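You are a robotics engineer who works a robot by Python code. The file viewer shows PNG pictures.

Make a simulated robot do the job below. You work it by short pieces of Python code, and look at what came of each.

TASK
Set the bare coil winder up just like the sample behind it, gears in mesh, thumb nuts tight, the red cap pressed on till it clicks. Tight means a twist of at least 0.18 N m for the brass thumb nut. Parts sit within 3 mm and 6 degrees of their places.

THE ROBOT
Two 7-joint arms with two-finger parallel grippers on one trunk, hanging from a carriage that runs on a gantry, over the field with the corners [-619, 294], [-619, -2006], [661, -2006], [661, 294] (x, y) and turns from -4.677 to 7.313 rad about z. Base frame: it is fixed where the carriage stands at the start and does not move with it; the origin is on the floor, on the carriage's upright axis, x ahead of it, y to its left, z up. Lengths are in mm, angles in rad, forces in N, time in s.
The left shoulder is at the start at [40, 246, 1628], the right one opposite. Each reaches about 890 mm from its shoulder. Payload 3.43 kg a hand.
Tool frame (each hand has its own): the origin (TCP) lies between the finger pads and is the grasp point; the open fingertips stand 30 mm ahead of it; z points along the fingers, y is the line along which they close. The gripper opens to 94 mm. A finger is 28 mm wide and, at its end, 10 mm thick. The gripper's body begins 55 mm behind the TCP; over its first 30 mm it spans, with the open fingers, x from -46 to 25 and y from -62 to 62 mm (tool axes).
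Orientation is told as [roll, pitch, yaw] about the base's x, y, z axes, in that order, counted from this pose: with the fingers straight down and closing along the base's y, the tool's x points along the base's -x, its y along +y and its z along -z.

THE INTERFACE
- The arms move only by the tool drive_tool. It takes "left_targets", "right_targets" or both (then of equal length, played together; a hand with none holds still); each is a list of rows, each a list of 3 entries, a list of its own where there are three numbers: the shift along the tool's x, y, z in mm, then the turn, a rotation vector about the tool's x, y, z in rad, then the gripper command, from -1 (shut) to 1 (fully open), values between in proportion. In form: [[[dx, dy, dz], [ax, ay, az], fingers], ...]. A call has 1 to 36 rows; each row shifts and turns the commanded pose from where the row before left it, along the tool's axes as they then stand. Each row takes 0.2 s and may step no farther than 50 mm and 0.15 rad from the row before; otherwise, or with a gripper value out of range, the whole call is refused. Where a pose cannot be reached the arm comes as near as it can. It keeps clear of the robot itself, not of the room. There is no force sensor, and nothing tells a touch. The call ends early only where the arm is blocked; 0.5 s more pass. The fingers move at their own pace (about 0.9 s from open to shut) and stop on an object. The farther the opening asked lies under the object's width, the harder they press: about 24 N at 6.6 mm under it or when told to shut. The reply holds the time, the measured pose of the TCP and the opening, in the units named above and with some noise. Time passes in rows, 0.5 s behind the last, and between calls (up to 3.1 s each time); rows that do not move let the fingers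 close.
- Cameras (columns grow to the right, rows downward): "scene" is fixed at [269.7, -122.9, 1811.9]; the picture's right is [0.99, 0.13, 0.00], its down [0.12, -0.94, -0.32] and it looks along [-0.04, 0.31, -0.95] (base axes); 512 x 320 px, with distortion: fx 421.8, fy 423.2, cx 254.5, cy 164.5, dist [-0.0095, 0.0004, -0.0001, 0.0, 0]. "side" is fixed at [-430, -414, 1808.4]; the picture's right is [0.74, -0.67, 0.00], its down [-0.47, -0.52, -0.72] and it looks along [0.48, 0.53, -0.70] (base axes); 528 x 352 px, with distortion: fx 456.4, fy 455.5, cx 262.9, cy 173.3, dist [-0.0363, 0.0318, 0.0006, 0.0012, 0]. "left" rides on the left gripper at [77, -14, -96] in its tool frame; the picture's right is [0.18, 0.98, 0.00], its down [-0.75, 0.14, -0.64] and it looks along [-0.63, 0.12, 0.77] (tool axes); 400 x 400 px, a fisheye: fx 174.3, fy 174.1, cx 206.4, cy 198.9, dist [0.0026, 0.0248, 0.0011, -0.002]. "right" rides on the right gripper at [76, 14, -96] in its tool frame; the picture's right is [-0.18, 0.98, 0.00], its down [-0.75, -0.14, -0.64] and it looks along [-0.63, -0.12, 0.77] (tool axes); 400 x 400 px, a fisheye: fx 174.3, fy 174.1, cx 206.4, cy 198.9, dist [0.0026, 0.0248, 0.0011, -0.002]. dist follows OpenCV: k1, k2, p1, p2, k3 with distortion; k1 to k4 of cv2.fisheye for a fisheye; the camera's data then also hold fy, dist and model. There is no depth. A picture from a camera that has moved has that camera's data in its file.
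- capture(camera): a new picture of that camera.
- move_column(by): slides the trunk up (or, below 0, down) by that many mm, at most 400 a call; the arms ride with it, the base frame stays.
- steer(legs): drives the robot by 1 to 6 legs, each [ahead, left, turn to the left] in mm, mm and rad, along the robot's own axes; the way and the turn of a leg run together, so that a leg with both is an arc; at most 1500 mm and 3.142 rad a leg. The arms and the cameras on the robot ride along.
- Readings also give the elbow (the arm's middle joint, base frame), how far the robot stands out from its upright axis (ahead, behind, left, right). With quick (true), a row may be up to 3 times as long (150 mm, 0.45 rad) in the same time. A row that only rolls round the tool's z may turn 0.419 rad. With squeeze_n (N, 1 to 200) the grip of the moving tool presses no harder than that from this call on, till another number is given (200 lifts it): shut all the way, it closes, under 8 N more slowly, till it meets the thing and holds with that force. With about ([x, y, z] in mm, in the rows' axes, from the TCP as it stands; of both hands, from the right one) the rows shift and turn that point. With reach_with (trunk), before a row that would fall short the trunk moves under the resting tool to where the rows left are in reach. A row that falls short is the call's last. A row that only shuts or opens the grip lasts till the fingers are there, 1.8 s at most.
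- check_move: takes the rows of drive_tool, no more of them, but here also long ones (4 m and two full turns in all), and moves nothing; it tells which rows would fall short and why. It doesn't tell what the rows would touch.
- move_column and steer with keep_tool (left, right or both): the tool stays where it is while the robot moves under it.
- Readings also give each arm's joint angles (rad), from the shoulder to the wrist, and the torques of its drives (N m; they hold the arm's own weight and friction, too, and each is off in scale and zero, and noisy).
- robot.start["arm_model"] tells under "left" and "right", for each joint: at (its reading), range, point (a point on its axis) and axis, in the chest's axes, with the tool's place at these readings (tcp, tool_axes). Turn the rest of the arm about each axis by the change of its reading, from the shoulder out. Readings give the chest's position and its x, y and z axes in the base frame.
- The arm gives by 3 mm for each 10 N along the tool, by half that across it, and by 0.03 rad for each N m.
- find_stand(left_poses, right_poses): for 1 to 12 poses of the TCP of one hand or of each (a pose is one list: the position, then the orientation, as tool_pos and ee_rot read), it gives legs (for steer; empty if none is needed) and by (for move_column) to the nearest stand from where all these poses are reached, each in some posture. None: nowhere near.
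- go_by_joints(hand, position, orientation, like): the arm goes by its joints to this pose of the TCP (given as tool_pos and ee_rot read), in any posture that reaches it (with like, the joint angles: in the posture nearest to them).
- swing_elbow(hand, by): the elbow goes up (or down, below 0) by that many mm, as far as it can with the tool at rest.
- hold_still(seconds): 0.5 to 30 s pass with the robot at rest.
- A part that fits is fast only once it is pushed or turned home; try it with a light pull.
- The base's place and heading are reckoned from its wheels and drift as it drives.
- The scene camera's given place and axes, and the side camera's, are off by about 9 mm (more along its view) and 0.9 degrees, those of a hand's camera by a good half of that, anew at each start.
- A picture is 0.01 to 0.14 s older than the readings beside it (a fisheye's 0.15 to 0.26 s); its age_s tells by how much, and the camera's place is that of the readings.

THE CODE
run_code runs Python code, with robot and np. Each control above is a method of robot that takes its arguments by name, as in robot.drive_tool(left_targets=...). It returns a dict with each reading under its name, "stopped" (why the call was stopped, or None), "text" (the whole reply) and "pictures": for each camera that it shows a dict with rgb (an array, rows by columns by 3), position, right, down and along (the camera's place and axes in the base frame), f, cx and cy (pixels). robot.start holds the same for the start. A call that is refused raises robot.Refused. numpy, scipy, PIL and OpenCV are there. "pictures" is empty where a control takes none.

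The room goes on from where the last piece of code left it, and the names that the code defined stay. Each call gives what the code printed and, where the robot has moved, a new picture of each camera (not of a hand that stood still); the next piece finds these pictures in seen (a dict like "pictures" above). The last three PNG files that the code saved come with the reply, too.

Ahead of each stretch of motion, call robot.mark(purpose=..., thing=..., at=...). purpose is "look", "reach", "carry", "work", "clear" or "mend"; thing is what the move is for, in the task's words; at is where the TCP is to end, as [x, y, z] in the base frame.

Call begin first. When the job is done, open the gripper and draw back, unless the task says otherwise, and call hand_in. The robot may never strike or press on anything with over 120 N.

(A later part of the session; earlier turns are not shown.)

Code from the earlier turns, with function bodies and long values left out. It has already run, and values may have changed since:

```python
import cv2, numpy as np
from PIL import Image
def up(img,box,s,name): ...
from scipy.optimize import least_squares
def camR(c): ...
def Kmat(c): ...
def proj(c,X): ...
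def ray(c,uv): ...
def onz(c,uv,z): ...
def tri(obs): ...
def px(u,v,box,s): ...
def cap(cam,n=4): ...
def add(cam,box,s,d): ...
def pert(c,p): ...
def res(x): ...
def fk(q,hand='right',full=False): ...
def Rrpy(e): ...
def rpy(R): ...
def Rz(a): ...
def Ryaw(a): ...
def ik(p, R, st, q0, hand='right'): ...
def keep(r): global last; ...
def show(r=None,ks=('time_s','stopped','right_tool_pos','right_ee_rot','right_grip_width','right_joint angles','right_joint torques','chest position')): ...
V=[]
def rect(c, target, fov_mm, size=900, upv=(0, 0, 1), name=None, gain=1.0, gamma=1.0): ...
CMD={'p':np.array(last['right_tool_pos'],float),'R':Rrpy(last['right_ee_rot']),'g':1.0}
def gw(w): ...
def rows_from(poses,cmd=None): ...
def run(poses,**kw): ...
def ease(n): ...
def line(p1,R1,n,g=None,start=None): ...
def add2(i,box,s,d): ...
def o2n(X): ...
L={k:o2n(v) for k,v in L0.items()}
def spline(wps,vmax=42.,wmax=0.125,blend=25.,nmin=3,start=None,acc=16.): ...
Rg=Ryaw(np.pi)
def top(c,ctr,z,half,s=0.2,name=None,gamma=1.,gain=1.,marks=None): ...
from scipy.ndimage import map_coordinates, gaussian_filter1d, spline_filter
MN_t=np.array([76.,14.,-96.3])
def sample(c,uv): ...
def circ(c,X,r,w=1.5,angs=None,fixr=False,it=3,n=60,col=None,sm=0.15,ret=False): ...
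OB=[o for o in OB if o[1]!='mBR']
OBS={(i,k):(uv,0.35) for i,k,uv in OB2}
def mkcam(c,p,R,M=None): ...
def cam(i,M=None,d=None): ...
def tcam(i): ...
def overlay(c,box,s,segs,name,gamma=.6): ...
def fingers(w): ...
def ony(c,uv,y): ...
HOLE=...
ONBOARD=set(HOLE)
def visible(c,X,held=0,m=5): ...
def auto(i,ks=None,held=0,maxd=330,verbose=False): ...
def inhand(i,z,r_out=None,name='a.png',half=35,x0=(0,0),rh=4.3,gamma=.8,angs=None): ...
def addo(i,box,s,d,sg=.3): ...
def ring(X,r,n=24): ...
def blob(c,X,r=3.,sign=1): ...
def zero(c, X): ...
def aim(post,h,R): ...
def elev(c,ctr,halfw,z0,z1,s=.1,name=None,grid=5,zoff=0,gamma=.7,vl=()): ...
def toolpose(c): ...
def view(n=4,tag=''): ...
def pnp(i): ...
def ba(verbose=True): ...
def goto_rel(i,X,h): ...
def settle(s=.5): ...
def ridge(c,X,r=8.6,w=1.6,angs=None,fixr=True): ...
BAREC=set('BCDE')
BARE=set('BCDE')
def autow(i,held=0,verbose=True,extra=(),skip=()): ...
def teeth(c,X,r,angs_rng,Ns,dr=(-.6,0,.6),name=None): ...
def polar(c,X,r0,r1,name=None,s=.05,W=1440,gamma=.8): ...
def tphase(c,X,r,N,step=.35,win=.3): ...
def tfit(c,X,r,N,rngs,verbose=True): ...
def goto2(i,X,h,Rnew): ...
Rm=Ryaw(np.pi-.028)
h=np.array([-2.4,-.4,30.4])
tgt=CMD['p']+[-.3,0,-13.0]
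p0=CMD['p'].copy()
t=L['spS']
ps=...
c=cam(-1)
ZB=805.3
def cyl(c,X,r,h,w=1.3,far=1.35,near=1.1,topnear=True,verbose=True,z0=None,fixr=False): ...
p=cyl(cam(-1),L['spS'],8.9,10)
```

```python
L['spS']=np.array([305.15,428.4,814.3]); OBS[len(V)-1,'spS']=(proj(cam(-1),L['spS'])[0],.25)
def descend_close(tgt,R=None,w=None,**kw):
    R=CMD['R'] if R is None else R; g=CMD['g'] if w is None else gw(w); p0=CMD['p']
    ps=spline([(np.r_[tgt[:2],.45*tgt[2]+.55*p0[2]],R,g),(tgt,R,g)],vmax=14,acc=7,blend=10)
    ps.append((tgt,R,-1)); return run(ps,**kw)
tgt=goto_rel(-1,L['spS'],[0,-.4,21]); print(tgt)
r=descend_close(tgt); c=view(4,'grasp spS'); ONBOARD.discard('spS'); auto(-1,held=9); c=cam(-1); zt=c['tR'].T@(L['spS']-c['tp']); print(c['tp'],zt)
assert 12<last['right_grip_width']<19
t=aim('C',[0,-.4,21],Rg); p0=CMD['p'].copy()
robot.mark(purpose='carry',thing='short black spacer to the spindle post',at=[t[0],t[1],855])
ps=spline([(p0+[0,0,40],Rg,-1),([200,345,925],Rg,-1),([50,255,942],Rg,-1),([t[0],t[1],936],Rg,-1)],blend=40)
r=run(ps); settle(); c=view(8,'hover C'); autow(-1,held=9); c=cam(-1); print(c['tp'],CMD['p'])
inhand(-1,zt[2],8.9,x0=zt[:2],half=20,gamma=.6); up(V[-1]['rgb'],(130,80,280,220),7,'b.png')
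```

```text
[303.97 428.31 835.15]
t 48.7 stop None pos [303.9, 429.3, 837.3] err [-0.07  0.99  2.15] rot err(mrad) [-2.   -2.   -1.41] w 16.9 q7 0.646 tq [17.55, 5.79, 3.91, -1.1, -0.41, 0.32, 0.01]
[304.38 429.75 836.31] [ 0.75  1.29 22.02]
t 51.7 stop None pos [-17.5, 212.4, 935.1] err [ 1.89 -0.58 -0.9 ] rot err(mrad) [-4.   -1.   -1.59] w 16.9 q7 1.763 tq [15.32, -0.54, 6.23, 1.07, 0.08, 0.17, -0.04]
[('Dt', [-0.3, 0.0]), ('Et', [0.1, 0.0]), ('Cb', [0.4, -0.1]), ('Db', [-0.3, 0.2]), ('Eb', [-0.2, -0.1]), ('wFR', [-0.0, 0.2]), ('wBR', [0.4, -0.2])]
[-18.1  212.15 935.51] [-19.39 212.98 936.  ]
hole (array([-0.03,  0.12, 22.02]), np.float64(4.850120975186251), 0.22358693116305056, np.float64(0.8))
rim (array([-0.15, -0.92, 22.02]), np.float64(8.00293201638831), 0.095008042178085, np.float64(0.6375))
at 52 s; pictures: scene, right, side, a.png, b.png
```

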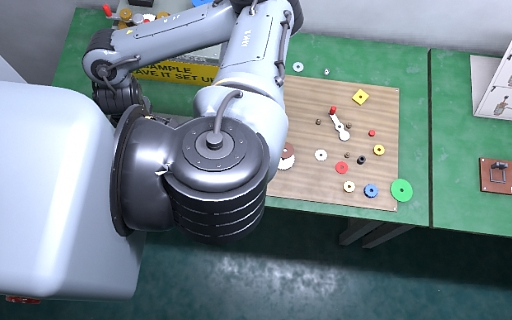

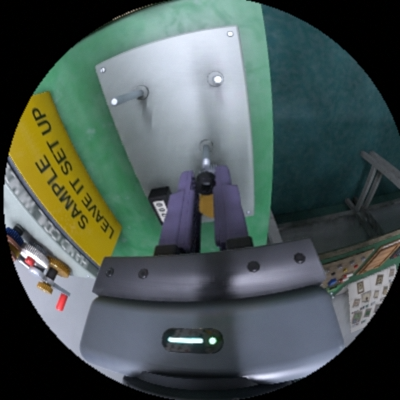

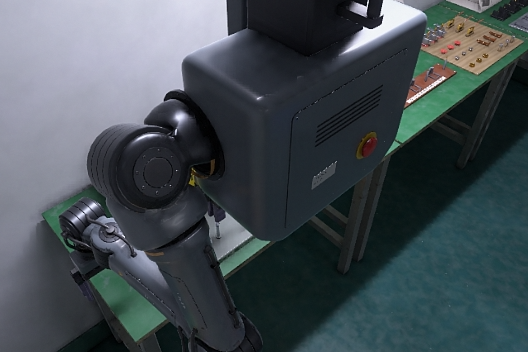

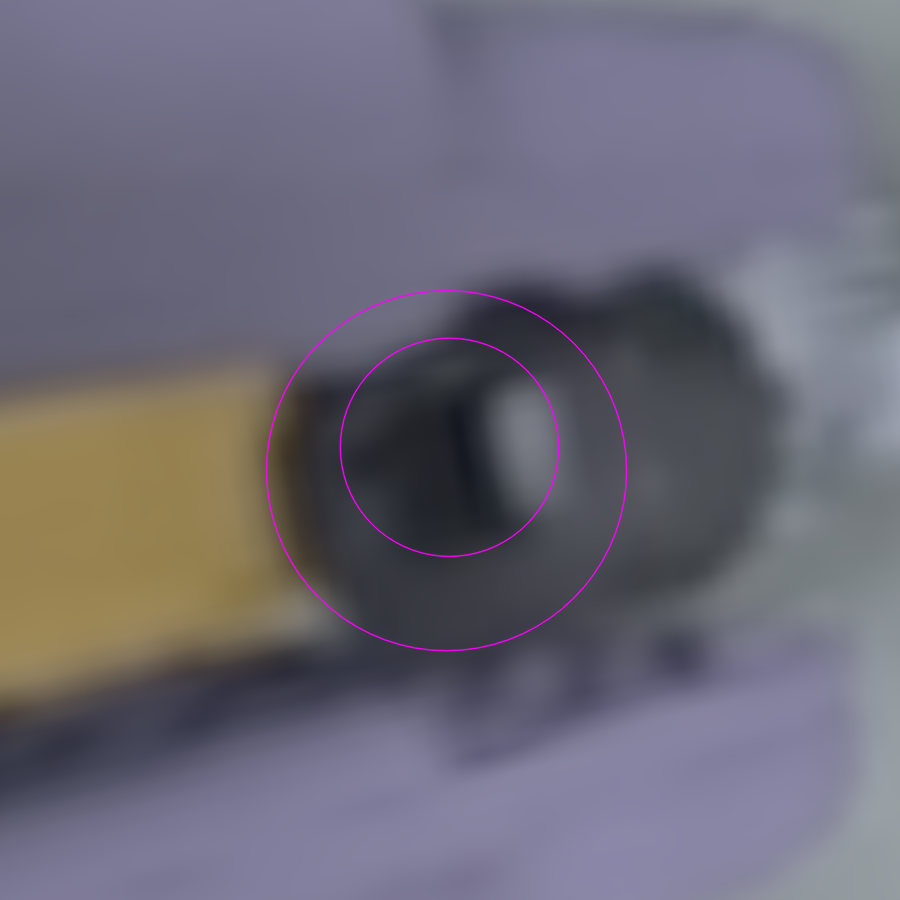

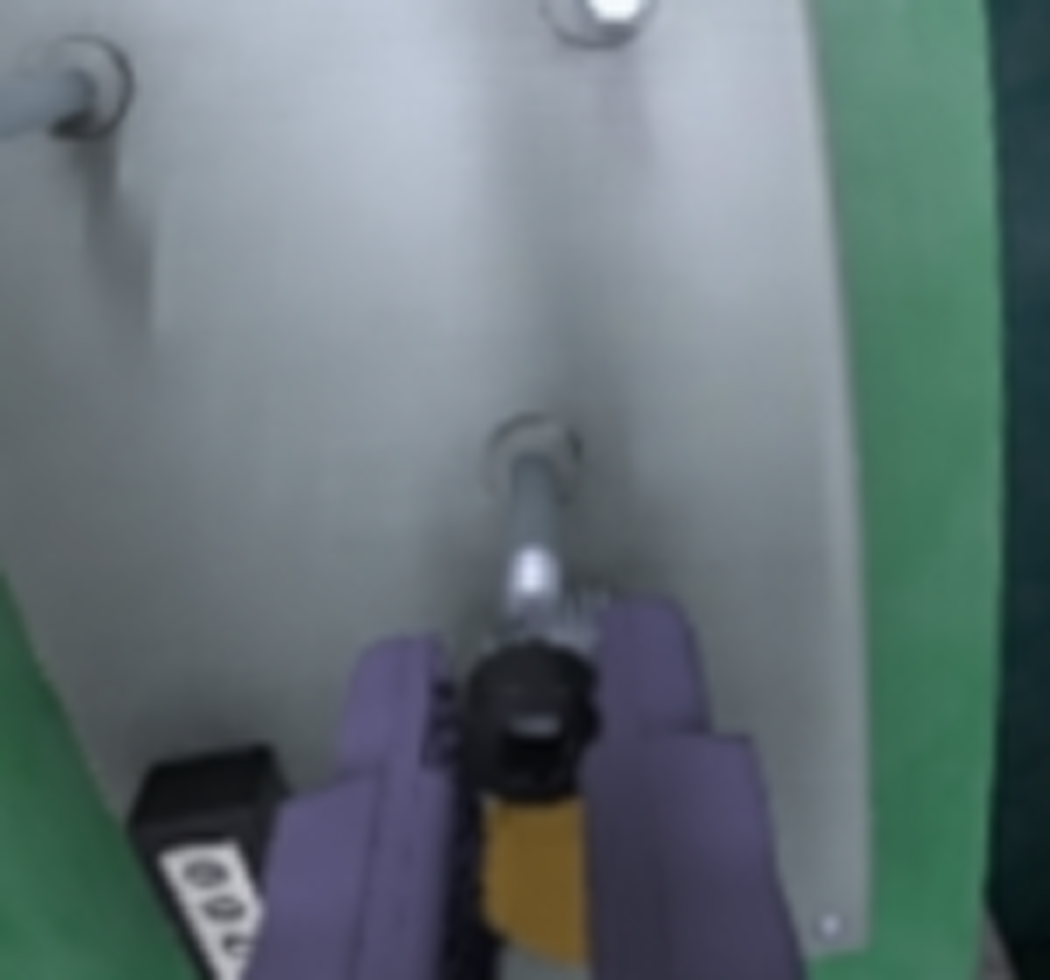

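```python
addo(-1,(130,80),7,dict(wFL=(830,924)),.3); ba()
def post(p,z): return np.r_[L[p+'b'][:2],z]
h=np.array([.95,-.45,30.8])   # centre of the part's lower face in the hand
tgt=goto2(-1,post('C',882.5),h,Rg); print(tgt)
r=run(spline([(tgt,Rg,-1)],vmax=12,acc=7)); settle(); c=view(6,'low C'); autow(-1,held=9); c=cam(-1)
e=post('C',882.5)-(c['tp']+c['tR']@h); print('to go',e)
def insert(p,h,z_from,z_to,R=None,i=-1,v=4.,vfast=12.,slow=9.):
    """line up over post p, pass the tip slowly, go on down till the part's lower face is at z_to"""
    R=CMD['R'] if R is None else R; g=CMD['g']
    t=goto2(i,post(p,z_from),h,R); ps=[(t+[0,0,-1.0],R,g)]; z=-1.0; dz=z_to-z_from; vv=v*.7
    while z>dz+1e-6:
        rem=z-dz
        vv=min(v,vv+2) if z>-slow-3 else min(vfast,vv+4,max(2.5,rem*.55))
        z=max(dz,z-vv); ps.append((t+[0,0,z],R,g))
    return ps
ps=insert('C',h,882.5,868); r=run(ps); c=view(3,'on C'); up(c['rgb'],(150,120,270,230),8,'a.png')
```

```text
rms 0.53 mount [6.17 1.13 2.87] [ 2.97  2.47 -3.31] sd [0.72 0.73 1.08] [1.2  1.28 1.32]
14 on B [ 0.36  0.11 -0.08] [ 0.18 -0.14  0.09] px 0.07 []
15 seat B [-0.18  0.36 -0.04] [0.16 0.01 0.16] px 0.05 []
16 hover spS [ 0.75 -0.57 -0.35] [ 0.09 -0.16  0.28] px 0.08 []
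17 grasp spS [ 0.31  0.76 -0.14] [-0.16 -0.01 -0.51] px 0.03 []
18 hover C [ 0.45 -0.45 -0.04] [-0.17  0.56 -0.88] px 0.23 []
[-21.65 213.81 913.43]
t 53.4 stop None pos [-20.3, 212.7, 912.8] err [ 1.35 -1.11 -0.63] rot err(mrad) [-4.   -1.   -0.59] w 16.9 q7 1.709 tq [15.28, -0.1, 6.22, 1.3, 0.11, 0.11, 0.0]
[('Dt', [-0.1, -0.0]), ('Et', [0.2, -0.1]), ('Cb', [-0.1, 0.2]), ('Db', [-0.1, 0.2]), ('Eb', [-0.2, -0.1]), ('wFR', [0.1, 0.0]), ('wBR', [0.3, -0.1])]
to go [ 0.44 -0.01  0.38]
t 55.3 stop None pos [-21.1, 212.8, 899.8] err [ 0.11 -0.99  0.49] rot err(mrad) [-5.  -1.  -0.6] w 16.9 q7 1.676 tq [15.56, -0.46, 6.17, 1.55, -0.09, 0.15, 0.1]
at 55 s; pictures: scene, right, side, a.png
```

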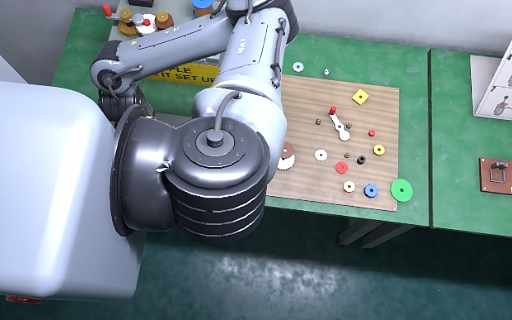

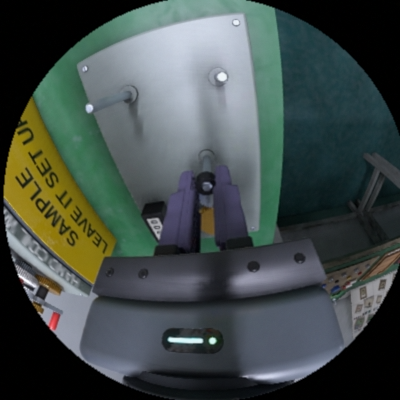

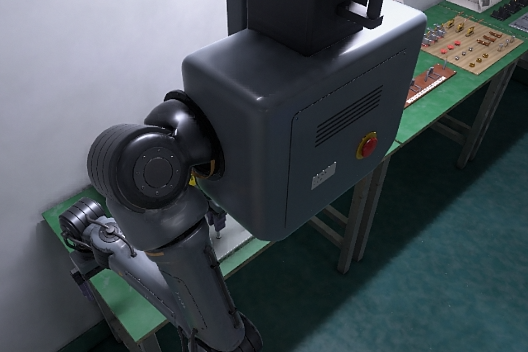

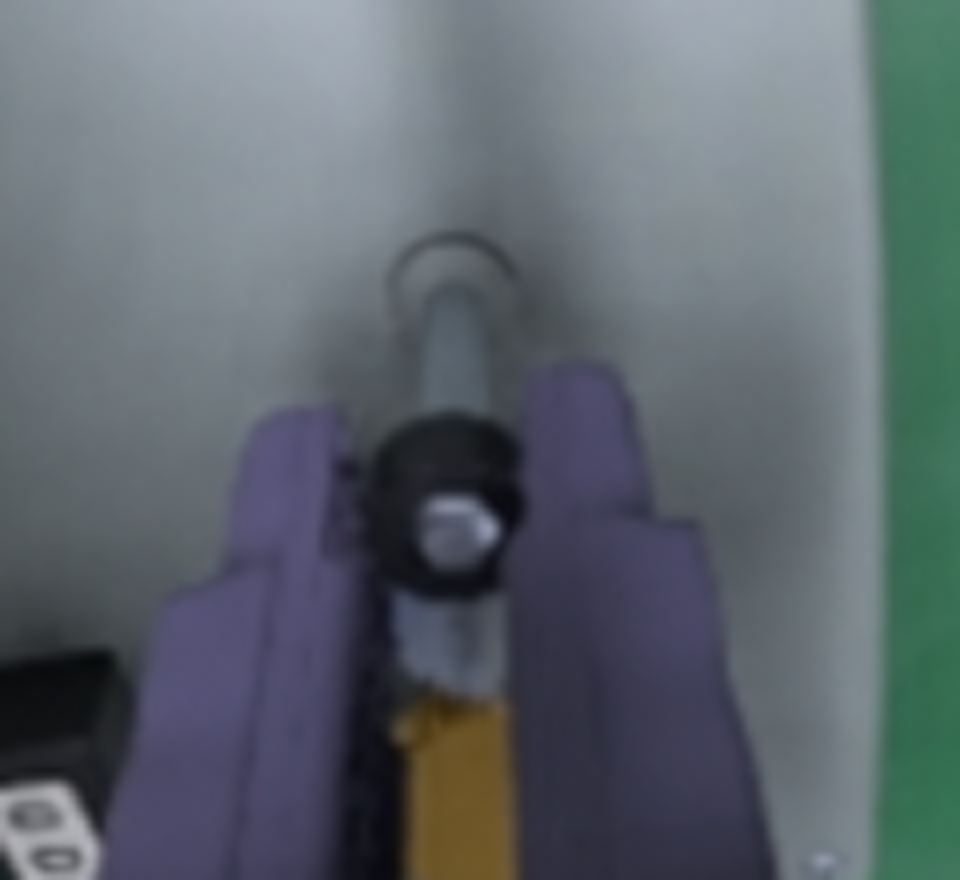

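```python
tgt=CMD['p']+[0,0,-43.0]
ps=spline([(tgt,Rg,-1)],vmax=12,acc=5)
r=run(ps)
robot.mark(purpose='clear',thing='short black spacer',at=[-21,213,925])
r=run([(tgt,Rg,gw(28))]); c=view(4,'released spS'); BAREC.discard('C'); autow(-1,held=9,skip=('Ct',))
overlay(cam(-1),(150,120,270,240),8,[ring(post('C',834),8.9),ring(post('C',825),8.9),ring(L['Ct'],3.5)],'b.png',.7)
t=L['blue']; print(t); p0=CMD['p'].copy()
robot.mark(purpose='reach',thing='blue gear',at=[t[0],t[1],837])
ps=spline([(p0+[0,0,70],Rg,gw(28)),([70,208,935],Rg,gw(46)),([330,196,920],Rg,gw(46)),([t[0],t[1],872],Rg,gw(46))],blend=36)
r=run(ps); settle(); c=view(6,'hover blue')
print(auto(-1,verbose=True)); ba()
c=cam(-1); print(c['tp'],L['blue'],tfit(c,L['blue'],15.8,32,[(-3.2,3.2)]))
top(c,L['blue'],L['blue'][2],30,.075,'a.png',gamma=.8,marks=[(*L['blue'][:2],4.3),(*L['blue'][:2],17)]);
```

```text
t 56.7 stop None pos [-20.2, 212.6, 857.5] err [ 1.01 -1.19  1.19] rot err(mrad) [-4.   -1.   -0.59] w 16.9 q7 1.564 tq [15.31, -1.34, 5.76, 1.81, 0.04, 0.14, 0.08]
t 57.5 stop None pos [-20.4, 213.1, 857.6] err [ 0.81 -0.69  1.29] rot err(mrad) [-3.   -1.    0.59] w 28.0 q7 1.562 tq [15.39, -0.74, 5.77, 1.31, 0.0, 0.25, 0.05]
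[('Et', [0.2, -0.0]), ('Db', [-0.1, 0.1]), ('Eb', [-0.2, 0.0])]
[530.68 185.37 818.43]
t 61.6 stop None pos [533.4, 184.6, 871.9] err [ 2.72 -0.77 -0.1 ] rot err(mrad) [-4.    1.   -0.59] w 45.8 q7 0.115 tq [6.85, 10.72, 3.96, -1.39, 0.06, 0.11, 0.08]
blue [-0.1   0.01  0.  ] 4.07 0.05 1.0 True
green [ 0.12 -0.    0.  ] 4.41 0.1 1.0 True
nut2 [ 0.09 -0.12  0.  ] 4.02 0.09 1.0 True
nut3 [-0.16  0.03  0.  ] 4.08 0.14 1.0 True
['blue', 'green', 'nut2', 'nut3']
rms 0.52 mount [6.07 1.09 2.9 ] [ 2.56  2.79 -3.37] sd [0.71 0.72 1.08] [1.16 1.2  1.22]
17 grasp spS [ 0.38  0.79 -0.15] [-0.16 -0.02 -0.53] px 0.03 []
18 hover C [ 0.41 -0.44  0.1 ] [-0.17  0.62 -1.06] px 0.21 []
19 low C [ 0.17  0.04 -0.49] [ 0.06 -0.49  0.65] px 0.12 []
21 released spS [ 0.39 -0.36 -0.68] [-0.61  0.18 -0.2 ] px 0.09 []
22 hover blue [-0.67  0.14 -0.4 ] [-0.11  0.14  0.2 ] px 0.02 []
[531.09 184.94 872.02] [530.77 185.26 818.4 ] (array([530.53, 185.43, 818.4 ]), np.float64(-0.027), 0.044)
at 62 s; pictures: scene, right, side, b.png, a.png
```

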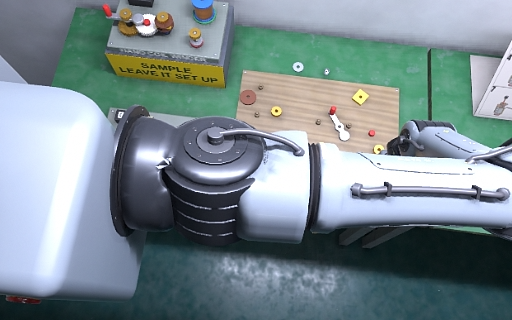

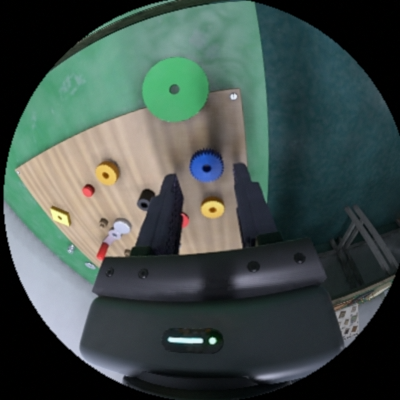

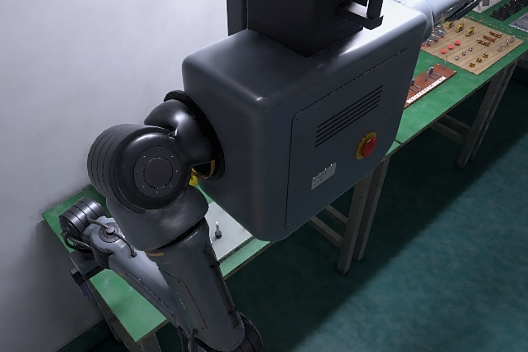

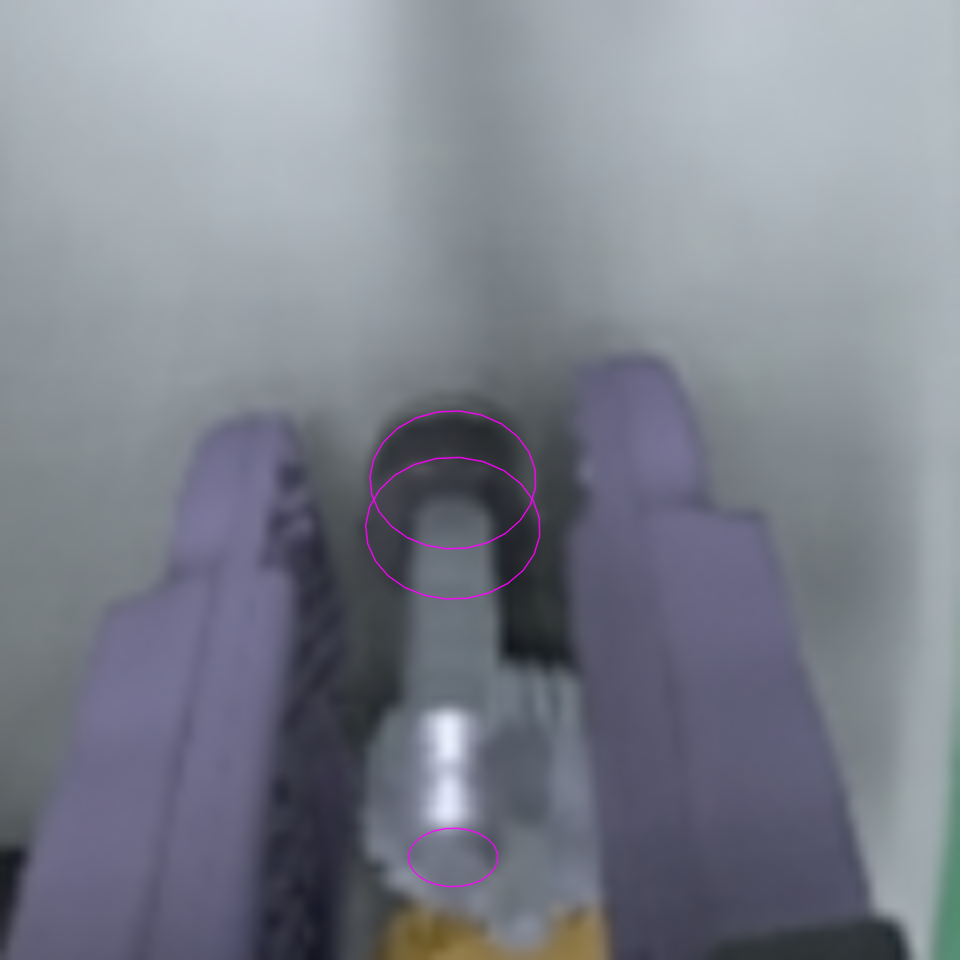

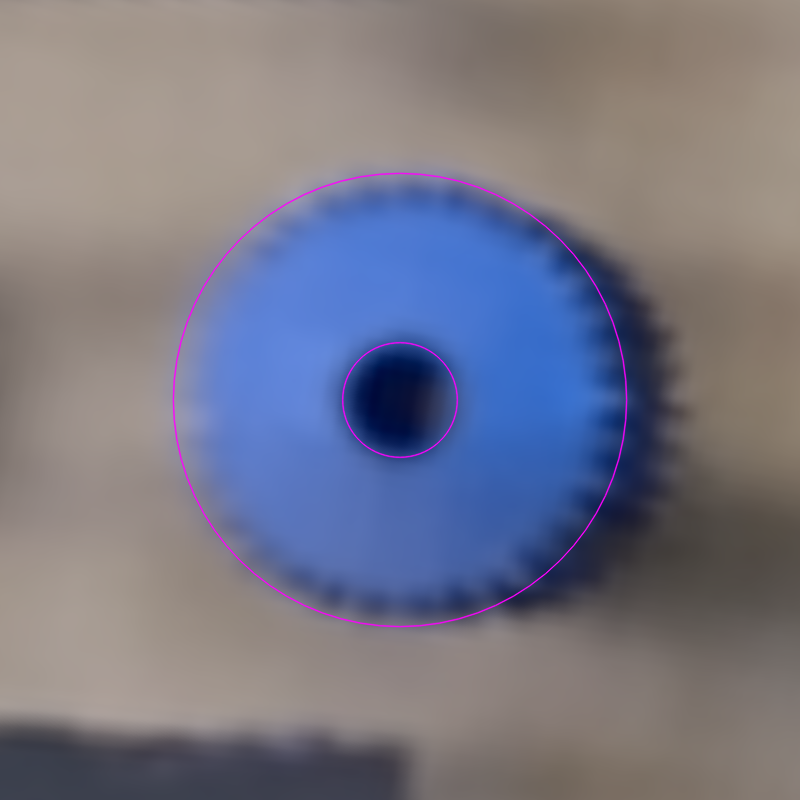

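```python
def grasp(k,ztop,held,wexp,yc=-.4,xc=0.,R=None,**kw):
    tgt=goto2(-1,L[k],[xc,yc,ztop],CMD['R'] if R is None else R); print('grasp at',tgt)
    r=descend_close(tgt,R,**kw); c=view(4,'grasp '+k); ONBOARD.discard(k); auto(-1,held=held); c=cam(-1); zt=c['tR'].T@(L[k]-c['tp']); print('in hand',zt,c['tp'])
    assert wexp-4.5<last['right_grip_width']<wexp+1
    return zt
zt=grasp('blue',18.5,17,34)
h=np.array([zt[0],-.45,zt[2]+13]); t=post('C',882.5)-Rg@h; p0=CMD['p'].copy()
robot.mark(purpose='carry',thing='blue gear to the spindle post',at=[t[0],t[1],865])
ps=spline([(p0+[0,0,42],Rg,-1),([380,192,915],Rg,-1),([25,212,935],Rg,-1),(t,Rg,-1)],blend=36)
r=run(ps); settle(); c=view(6,'low C blue'); autow(-1,held=17); c=cam(-1); print(c['tp'],CMD['p'])
o,_=inhand(-1,zt[2],None,x0=h[:2],half=24); print(tfit(tcam(-1),o[0],15.8,32,[(-3.2,3.2)]))
print('to go',post('C',882.5)-(c['tp']+c['tR']@np.r_[o[0][:2],h[2]]))
```

```text
grasp at [530.36 185.37 836.88]
t 64.3 stop None pos [532.2, 185.1, 837.0] err [ 1.84 -0.27  0.12] rot err(mrad) [-4.    1.   -0.59] w 29.6 q7 0.148 tq [7.61, 12.94, 3.3, -1.19, -0.04, 0.21, 0.02]
in hand [ 0.3  -0.15 18.27] [530.48 185.18 836.68]
t 68.2 stop None pos [-18.5, 211.0, 914.3] err [ 1.36 -2.    0.53] rot err(mrad) [-4.    1.   -1.59] w 29.6 q7 1.71 tq [15.16, -0.07, 6.47, 1.76, 0.12, 0.17, -0.02]
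[('Dt', [-0.2, -0.1]), ('Et', [0.1, 0.1]), ('Db', [-0.0, 0.2]), ('Eb', [-0.1, -0.1]), ('wFR', [0.1, -0.1]), ('wBR', [0.3, -0.1])]
[-20.29 211.97 913.78] [-19.86 213.   913.77]
hole (array([-0.47, -0.43, 18.27]), np.float64(4.171217185638332), 0.15159964231843892, np.float64(1.0))
(array([-0.54, -0.35, 18.27]), np.float64(-0.036), 0.049)
to go [ 1.22  1.18 -0.01]
at 69 s; pictures: scene, right, side, a.png
```

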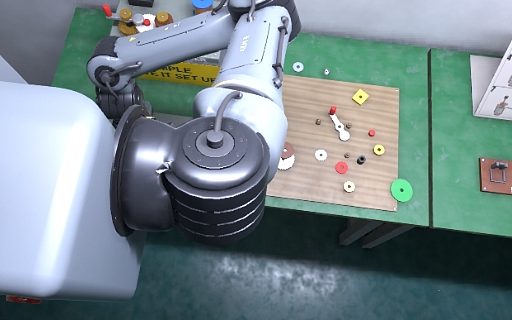

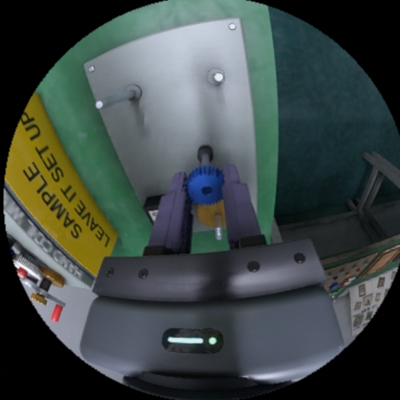

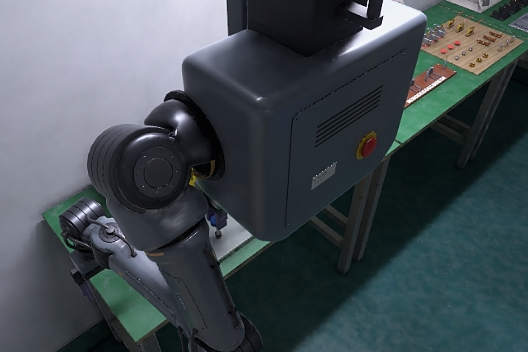

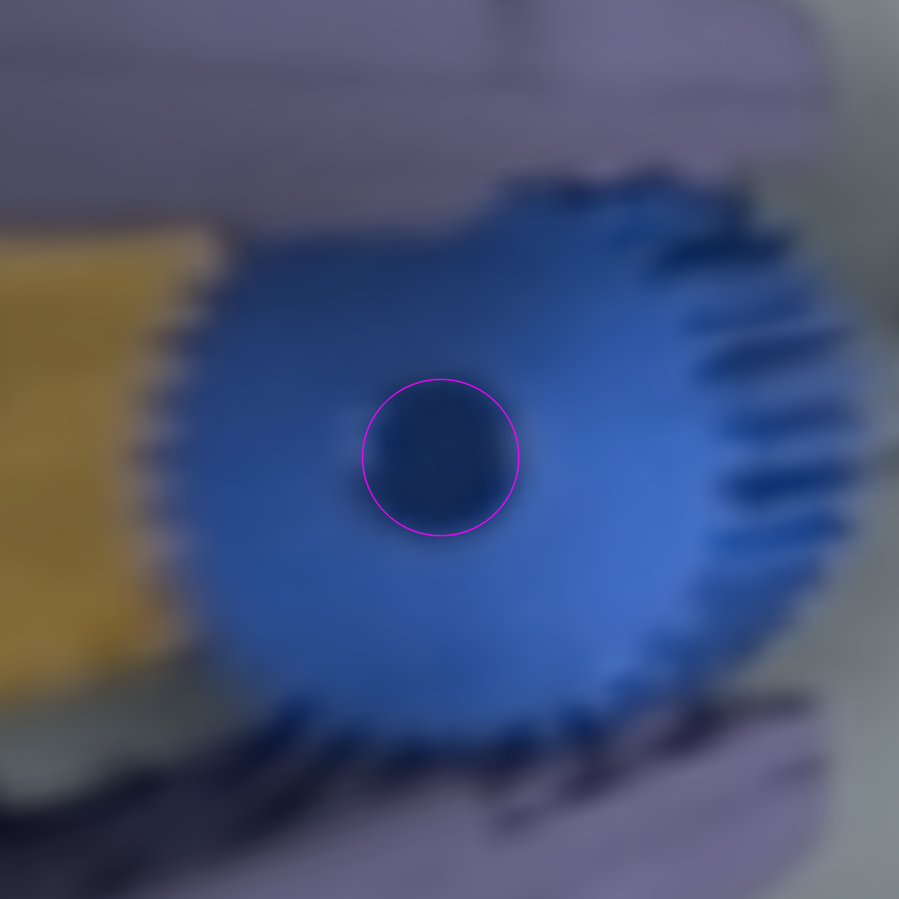

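```python
def shift_in_hand(i,j,h,zt,r):
    """how far the held part's top face moved in the hand between views i and j (image registration round its rim)"""
    a=np.linspace(0,2*np.pi,90,endpoint=False); a=a[(np.abs(np.cos(a))>.6)]
    pts=np.concatenate([np.c_[h[0]+rr*np.cos(a),h[1]+rr*np.sin(a),zt+0*a] for rr in np.arange(max(r-4,5),r+.6,.5)])
    ci,cj=tcam(i),tcam(j); A=sample(ci,proj(ci,pts)); A=A-A.mean(0); best=[]
    for dx in np.arange(-5,5.01,.25):
        B=sample(cj,proj(cj,pts+[dx,0,0])); B=B-B.mean(0); best.append(((A*B).sum()/np.sqrt((A*A).sum()*(B*B).sum()),dx))
    return max(best)
def thread_on(p,h,zt,r,ztip,depth=11,R=None):
    i=len(V)-1; ps=insert(p,h,ztip+4.5,ztip-depth,R=R); run(ps); c=view(3,'on '+p)
    ez=.5*(c['tool'][2]+c['position'][2]+MN_t[2])-CMD['p'][2]; s=shift_in_hand(i,len(V)-1,h,zt,r); print('z lag',round(ez,2),'shift',s)
    up(c['rgb'],(140,120,280,240),7,'c.png')
    return ez<2.2 and abs(s[1])<1.1
h=np.array([-.25,-.4,31.2])
ok=thread_on('C',h,18.2,16,878)
if ok:
    tgt=CMD['p']+[0,0,834-867-.2]; run(spline([(tgt,Rg,-1)],vmax=12,acc=5))
    robot.mark(purpose='clear',thing='blue gear',at=[-20,213,925])
    run([(tgt,Rg,gw(44))]); c=view(8,'released blue'); autow(-1,held=17,skip=('Ct',))
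    c=cam(-1); print(c['tp'],tfit(c,post('C',847),15.8,32,[(-2.6,2.2)]))
    top(c,post('C',847),847,30,.075,'a.png',gamma=.7,marks=[(*L['Cb'][:2],4.3),(*L['Cb'][:2],17)]);
```

```text
t 69.9 stop None pos [-18.8, 213.0, 897.7] err [ 0.06 -1.22 -0.49] rot err(mrad) [-4.    1.   -0.59] w 29.6 q7 1.662 tq [15.36, -0.14, 6.24, 1.5, 0.05, 0.19, -0.01]
z lag -0.44 shift (np.float64(0.9548089030530111), np.float64(0.0))
t 71.1 stop None pos [-17.8, 212.7, 866.9] err [ 1.06 -1.52  1.91] rot err(mrad) [-6.    1.   -0.59] w 29.6 q7 1.581 tq [13.52, -0.09, 4.73, 0.31, 0.47, 0.01, -0.05]
t 71.9 stop None pos [-18.6, 212.4, 864.9] err [ 0.26 -1.82 -0.09] rot err(mrad) [-6.    1.   -0.59] w 44.9 q7 1.576 tq [15.66, -0.58, 6.02, 1.87, 0.05, 0.24, 0.01]
[('Et', [0.1, -0.1]), ('Db', [0.0, 0.1]), ('Eb', [-0.2, 0.1]), ('wFR', [0.1, -0.1])]
[-18.72 213.36 864.71] (array([-20.31, 213.9 , 847.  ]), np.float64(0.05), 0.045)
at 72 s; pictures: scene, right, side, c.png, a.png
```

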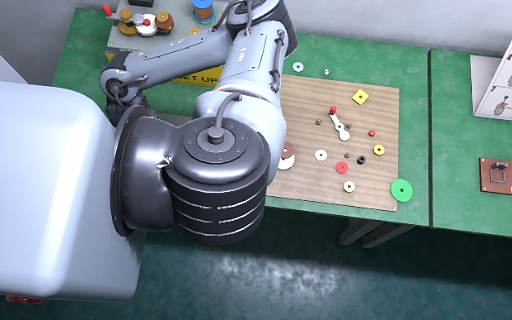

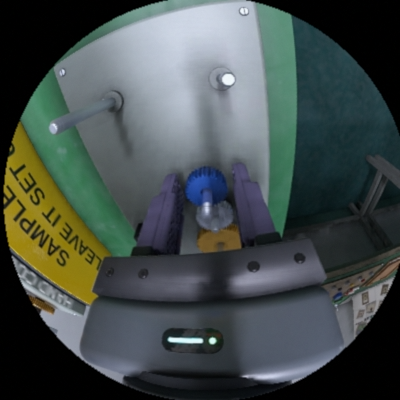

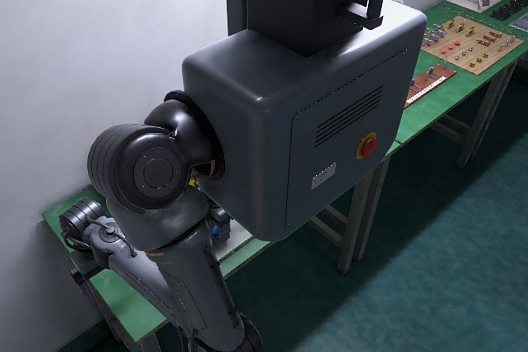

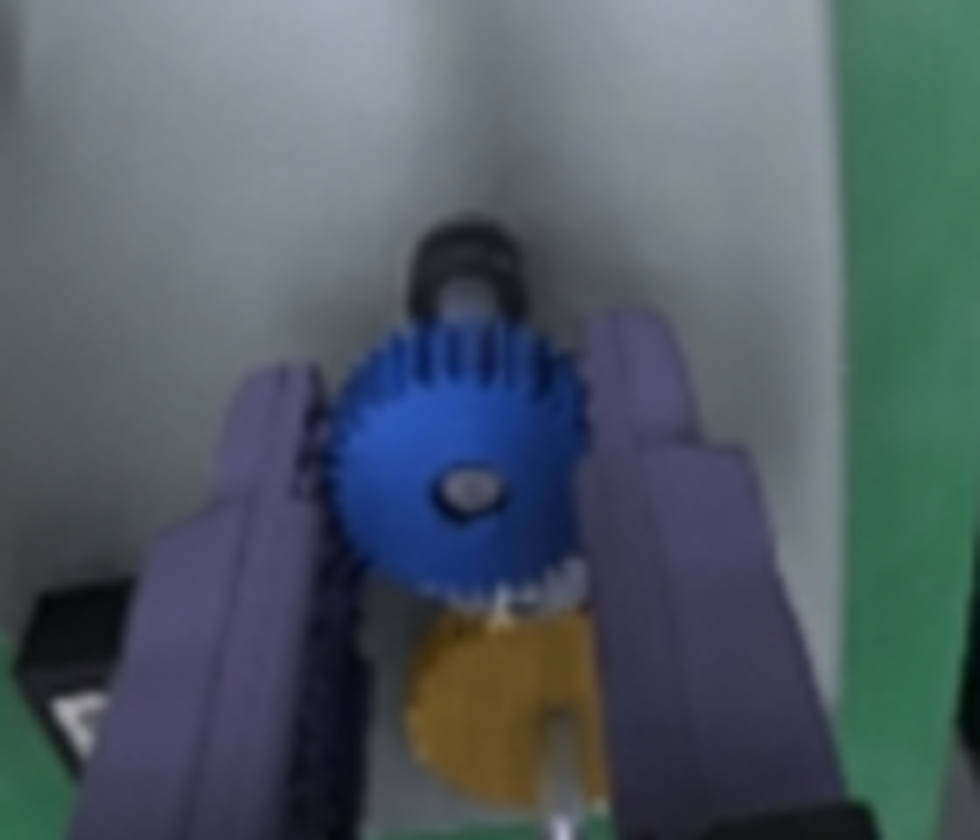

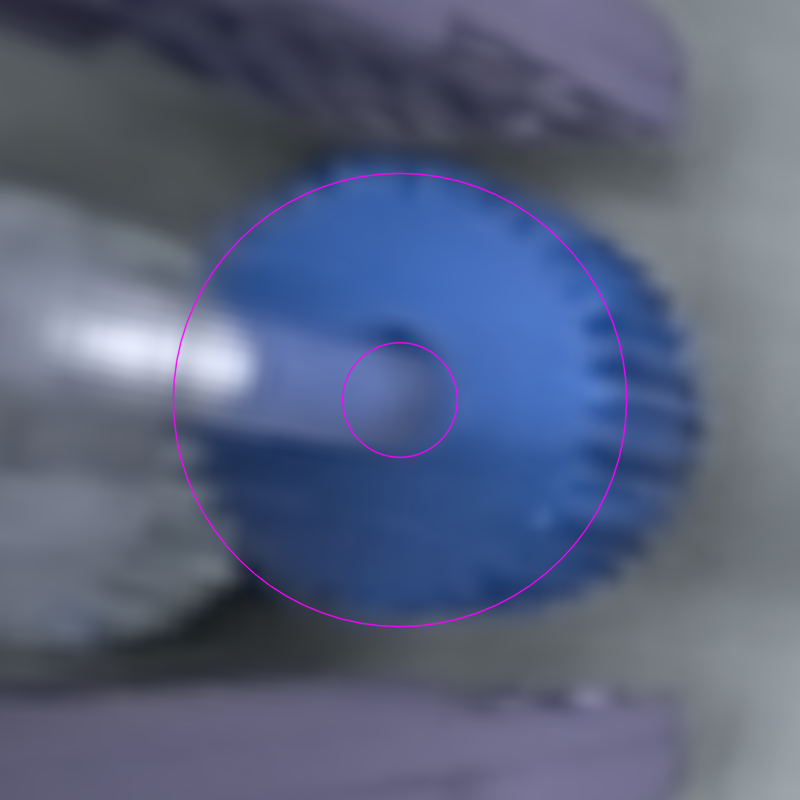

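```python
ids=[1,2,10,11,22,16,21]
tiles=[]
for i in ids:
    c=tcam(i); w=V[i]['w']; row=[]
    for s in (-1,1):
        # rectify on the plane x=14 (the fingers' side towards the camera)
        ys=s*(w/2+4)+np.arange(-10,10,.06); zs=np.arange(18,34,.06); Y,Z=np.meshgrid(ys,zs)
        I=sample(c,proj(c,np.c_[np.full(Y.size,14.),Y.ravel(),Z.ravel()])).reshape(*Y.shape,3); im=np.ascontiguousarray((np.clip(I/255,0,1)**.6*255).astype(np.uint8))
        x=int((s*w/2-ys[0])/.06); cv2.line(im,(x,0),(x,300),(255,0,255),1)
        for z in (26,30): cv2.line(im,(0,int((z-18)/.06)),(400,int((z-18)/.06)),(255,255,0),1)
        cv2.putText(im,str(w),(3,15),0,.5,(255,0,0),1); row.append(im[:266,:333])
    tiles.append(np.hstack(row))
tiles.append(tiles[0]*0)
Image.fromarray(np.hstack([np.vstack(tiles[:4]),np.vstack(tiles[4:])])).save('a.png')
```

```text
at 72 s; pictures: a.png
```

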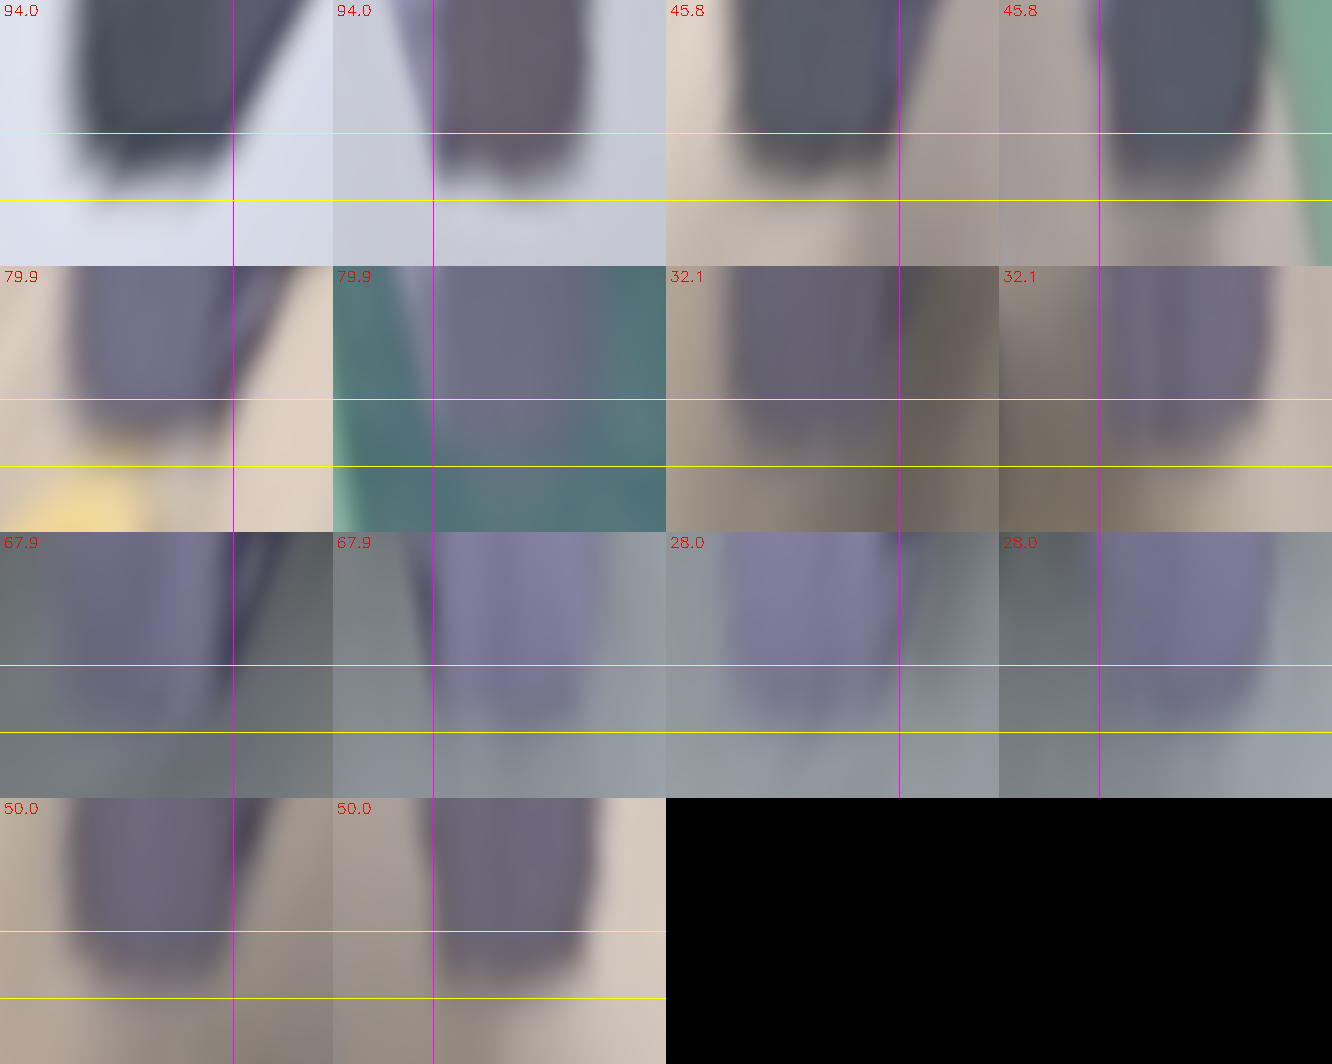

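```python
L['Cg']=post('C',848.5); BLUEPH=tfit(cam(-1),post('C',848.5),15.8,32,[(-2.6,2.2)]); print(BLUEPH)
t=L['brownB']; print(t); p0=CMD['p'].copy()
robot.mark(purpose='reach',thing='brown disc lying on the white gear',at=[t[0],t[1],846])
ps=spline([(p0+[0,0,62],Rg,gw(44)),([60,222,938],Rg,gw(56)),([262,256,915],Rg,gw(56)),([t[0],t[1],878],Rg,gw(56))],blend=30)
r=run(ps); settle(); c=view(8,'hover brownB')
print(auto(-1,verbose=True)); ba()
c=cam(-1); print(c['tp'],L['brownB'],circ(c,L['brownB'],22))
top(c,L['brownB']+[0,-12,0],L['brownB'][2],48,.09,'a.png',gamma=.8,marks=[(*L['brownB'][:2],4.3),(*L['brownB'][:2],22)]);
```

```text
(array([-19.17, 213.76, 848.5 ]), np.float64(0.049), 0.042)
[309.45 263.11 818.08]
t 74.9 stop None pos [310.9, 261.0, 877.1] err [ 1.45 -2.11 -0.9 ] rot err(mrad) [-7.    1.99  1.6 ] w 55.8 q7 0.709 tq [12.81, 6.07, 4.71, 0.97, 0.0, 0.11, 0.1]
brownB [-0.12 -0.05  0.  ] 3.65 0.14 1.0 True
crank [-0.01 -0.12  0.  ] 4.31 0.05 1.0 True
w1 [0.06 0.15 0.  ] 4.34 0.09 1.0 True
['brownB', 'crank', 'w1']
rms 0.51 mount [6.06 1.07 2.89] [ 2.56  3.07 -3.61] sd [0.7  0.72 1.08] [1.13 1.15 1.14]
22 hover blue [-0.46  0.19 -0.31] [-0.1   0.13  0.1 ] px 0.04 []
23 grasp blue [-0.44 -0.1  -0.06] [-0.03 -0.02  0.3 ] px 0.03 []
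24 low C blue [-0.36  1.1  -0.03] [ 0.78 -0.17  0.78] px 0.12 []
26 released blue [-0.02 -0.   -0.43] [-0.13  0.07 -0.38] px 0.08 []
27 hover brownB [ 0.03 -0.37  0.05] [ 0.04 -0.19 -0.01] px 0.04 []
[309.99 261.92 878.11] [309.45 263.03 818.31] (array([309.35, 263.41, 818.31]), np.float64(22.55378595974421), 0.2126237749605293, np.float64(0.9))
at 75 s; pictures: scene, right, side, a.png
```

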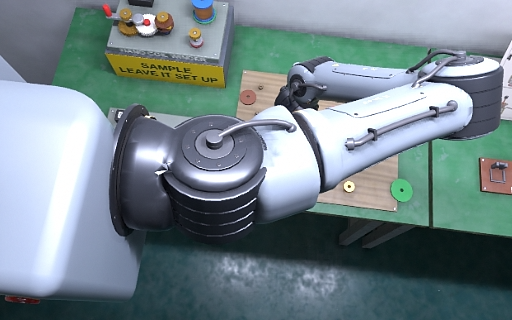

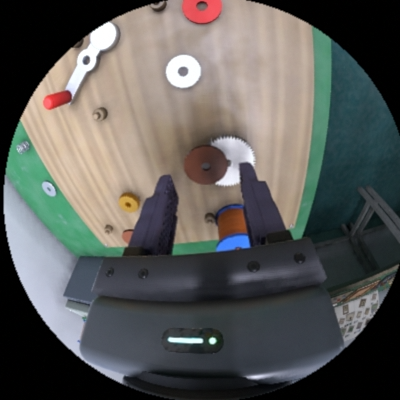

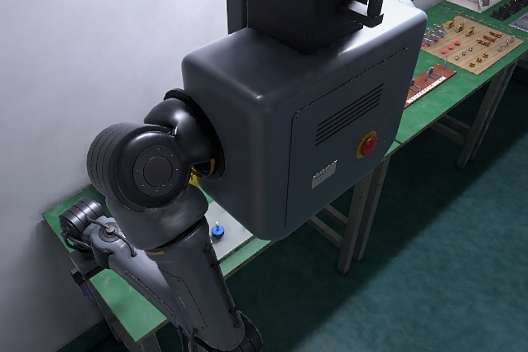

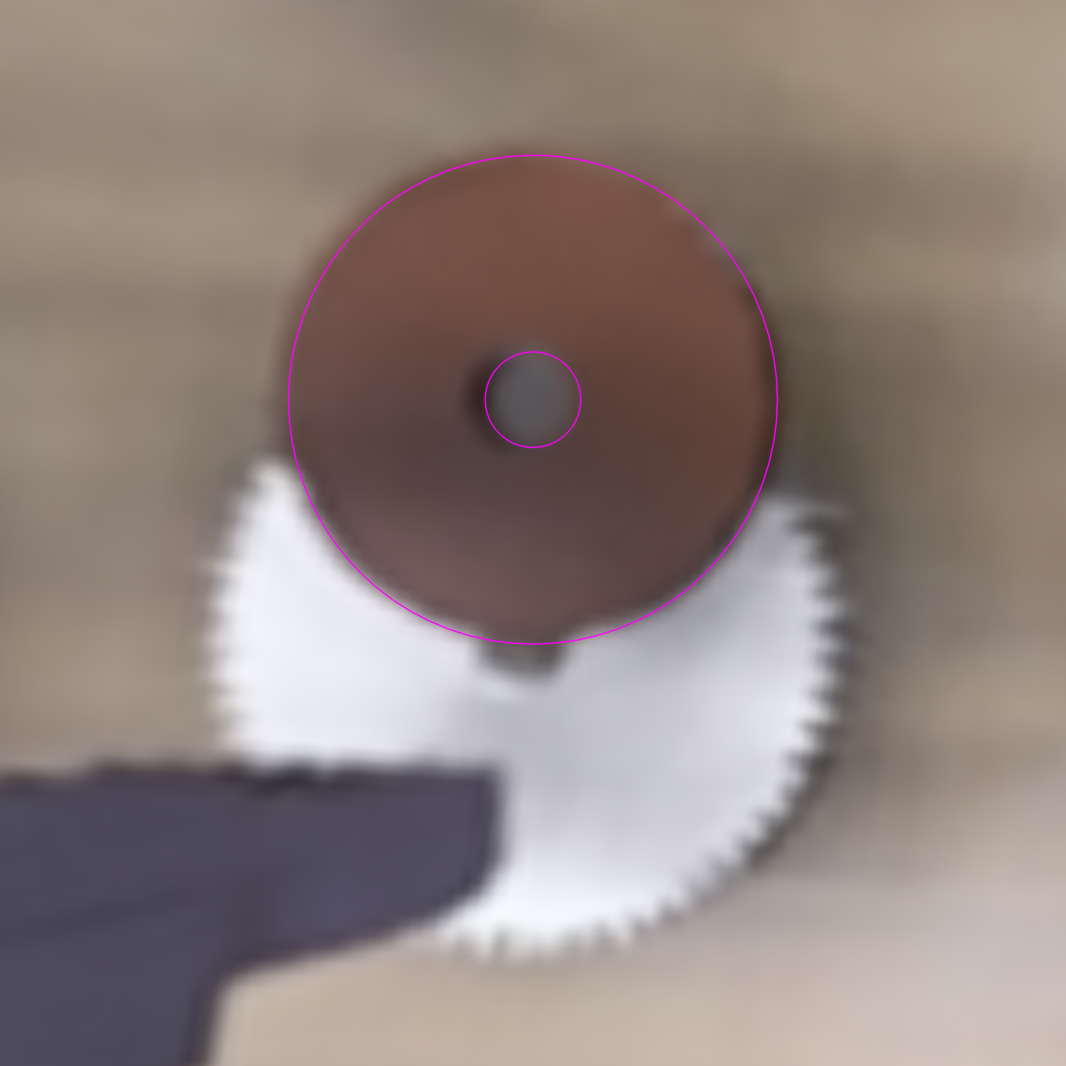

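```python
for N in (53,54,55,56):
    t=tphase(cam(27),[308.5,240.5,816],26.8,N); print(N,' '.join('%.1f:%.2f(%d)'%(a,p,m) for a,m,p in t if m>6))
for z in (814,816,818):
    print(z)
    for i,rng in ((27,(-1.9,.4)),(2,(-3.5,.3)),(3,(-2.2,.6)),(16,(-.6,.6)),(11,(-.5,.5)),(0,(-3,0))):
        o=circ(cam(i),[308.5,240.5,z],27,angs=np.linspace(*rng,80),col=(-1,-1,-1),fixr=True,w=2.5); print('  ',i,None if o is None else (o[0],round(o[2],2)))
for z in (818.5,820.5,822.5):
    print(z)
    for i in (27,2,16,0,3):
        c=cam(i); d=c['position']-L['brownB']; a0=np.arctan2(d[1],d[0])+np.pi
        o=circ(c,[309.2,263.3,z],22,angs=a0+np.linspace(-1.4,1.4,60),fixr=True,w=2.5); print('  ',i,None if o is None else (o[0],round(o[2],2)))
```

```text
53 -1.7:0.33(8) -1.4:0.21(19) -1.0:0.17(21) -0.7:0.13(26) -0.3:0.13(38) 0.0:0.13(39) 0.4:0.15(26)
54 -1.7:0.07(9) -1.4:0.00(20) -1.0:-0.00(21) -0.7:0.03(26) -0.3:0.08(38) 0.0:0.13(38) 0.4:0.19(25)
55 -1.7:-0.19(10) -1.4:-0.21(20) -1.0:-0.17(21) -0.7:-0.07(24) -0.3:0.03(36) 0.0:0.13(36) 0.4:0.23(23)
56 -1.7:-0.45(11) -1.4:-0.43(19) -1.0:-0.34(19) -0.7:-0.18(22) -0.3:-0.02(33) 0.0:0.13(33) 0.4:0.27(21)
814
   27 (array([307.54, 240.48, 814.  ]), 0.41)
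   2 (array([305.2 , 239.09, 814.  ]), 0.46)
   3 (array([306.88, 239.65, 814.  ]), 0.37)
   16 (array([308.21, 238.44, 814.  ]), 0.32)
   11 (array([307.49, 239.24, 814.  ]), 0.32)
   0 (array([309.04, 239.33, 814.  ]), 0.47)
816
   27 (array([308.17, 240.61, 816.  ]), 0.41)
   2 (array([306.15, 238.95, 816.  ]), 0.47)
   3 (array([308.62, 239.29, 816.  ]), 0.25)
   16 (array([308.95, 240.88, 816.  ]), 0.33)
   11 (array([308.95, 240.69, 816.  ]), 0.34)
   0 (array([307.22, 239.9 , 816.  ]), 0.43)
818
   27 (array([308.99, 240.97, 818.  ]), 0.42)
   2 (array([307.1 , 238.86, 818.  ]), 0.39)
   3 (array([310.22, 238.9 , 818.  ]), 0.23)
   16 (array([309.66, 243.29, 818.  ]), 0.32)
   11 (array([310.4 , 242.13, 818.  ]), 0.3)
   0 (array([305.38, 240.46, 818.  ]), 0.39)
818.5
   27 (array([308.42, 263.51, 818.5 ]), 0.15)
   2 (array([308.95, 263.68, 818.5 ]), 0.19)
   16 (array([309.06, 260.68, 818.5 ]), 0.18)
   0 (array([311.02, 263.92, 818.5 ]), 0.15)
   3 (array([307.31, 264.22, 818.5 ]), 0.2)
820.5
   27 (array([309.93, 263.26, 820.5 ]), 0.21)
   2 (array([309.96, 263.19, 820.5 ]), 0.19)
   16 (array([310.3 , 263.14, 820.5 ]), 0.2)
   0 (array([309.12, 264.29, 820.5 ]), 0.16)
   3 (array([309.65, 263.25, 820.5 ]), 0.18)
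822.5
   27 (array([311.43, 262.95, 822.5 ]), 0.31)
   2 (array([310.97, 262.69, 822.5 ]), 0.16)
   16 (array([311.63, 265.54, 822.5 ]), 0.16)
   0 (array([307.22, 264.65, 822.5 ]), 0.15)
   3 (array([311.93, 262.36, 822.5 ]), 0.22)
at 75 s; pictures: none, as the robot has not moved
```

```python
for key in [k for k in OBS if k[1]=='brownB']: OBS.pop(key)
OB=[o for o in OB if o[1]!='brownB']
L['brownB']=np.array([309.85,263.25,820.4]); L['white']=np.array([308.4,240.5,815.7])
zt=grasp('brownB',25.8,22,44)
inhand(-1,zt[2],22,x0=zt[:2],half=30,gamma=.7);
```

```text
grasp at [309.34 264.16 846.09]
t 78.0 stop None pos [310.6, 262.7, 846.2] err [ 1.26 -1.46  0.11] rot err(mrad) [-5.   2.  -0.4] w 42.5 q7 0.674 tq [13.12, 6.49, 4.48, 0.64, -0.09, 0.22, 0.07]
in hand [-0.19  0.44 26.17] [310.08 263.81 846.57]
hole (array([ 0.21, -0.15, 26.17]), np.float64(3.385845359006537), 0.18054448344067264, np.float64(1.0))
rim (array([-1.46, -0.68, 26.17]), np.float64(21.760292135845866), 0.10435155096974391, np.float64(0.975))
at 78 s; pictures: scene, right, side, a.png
```

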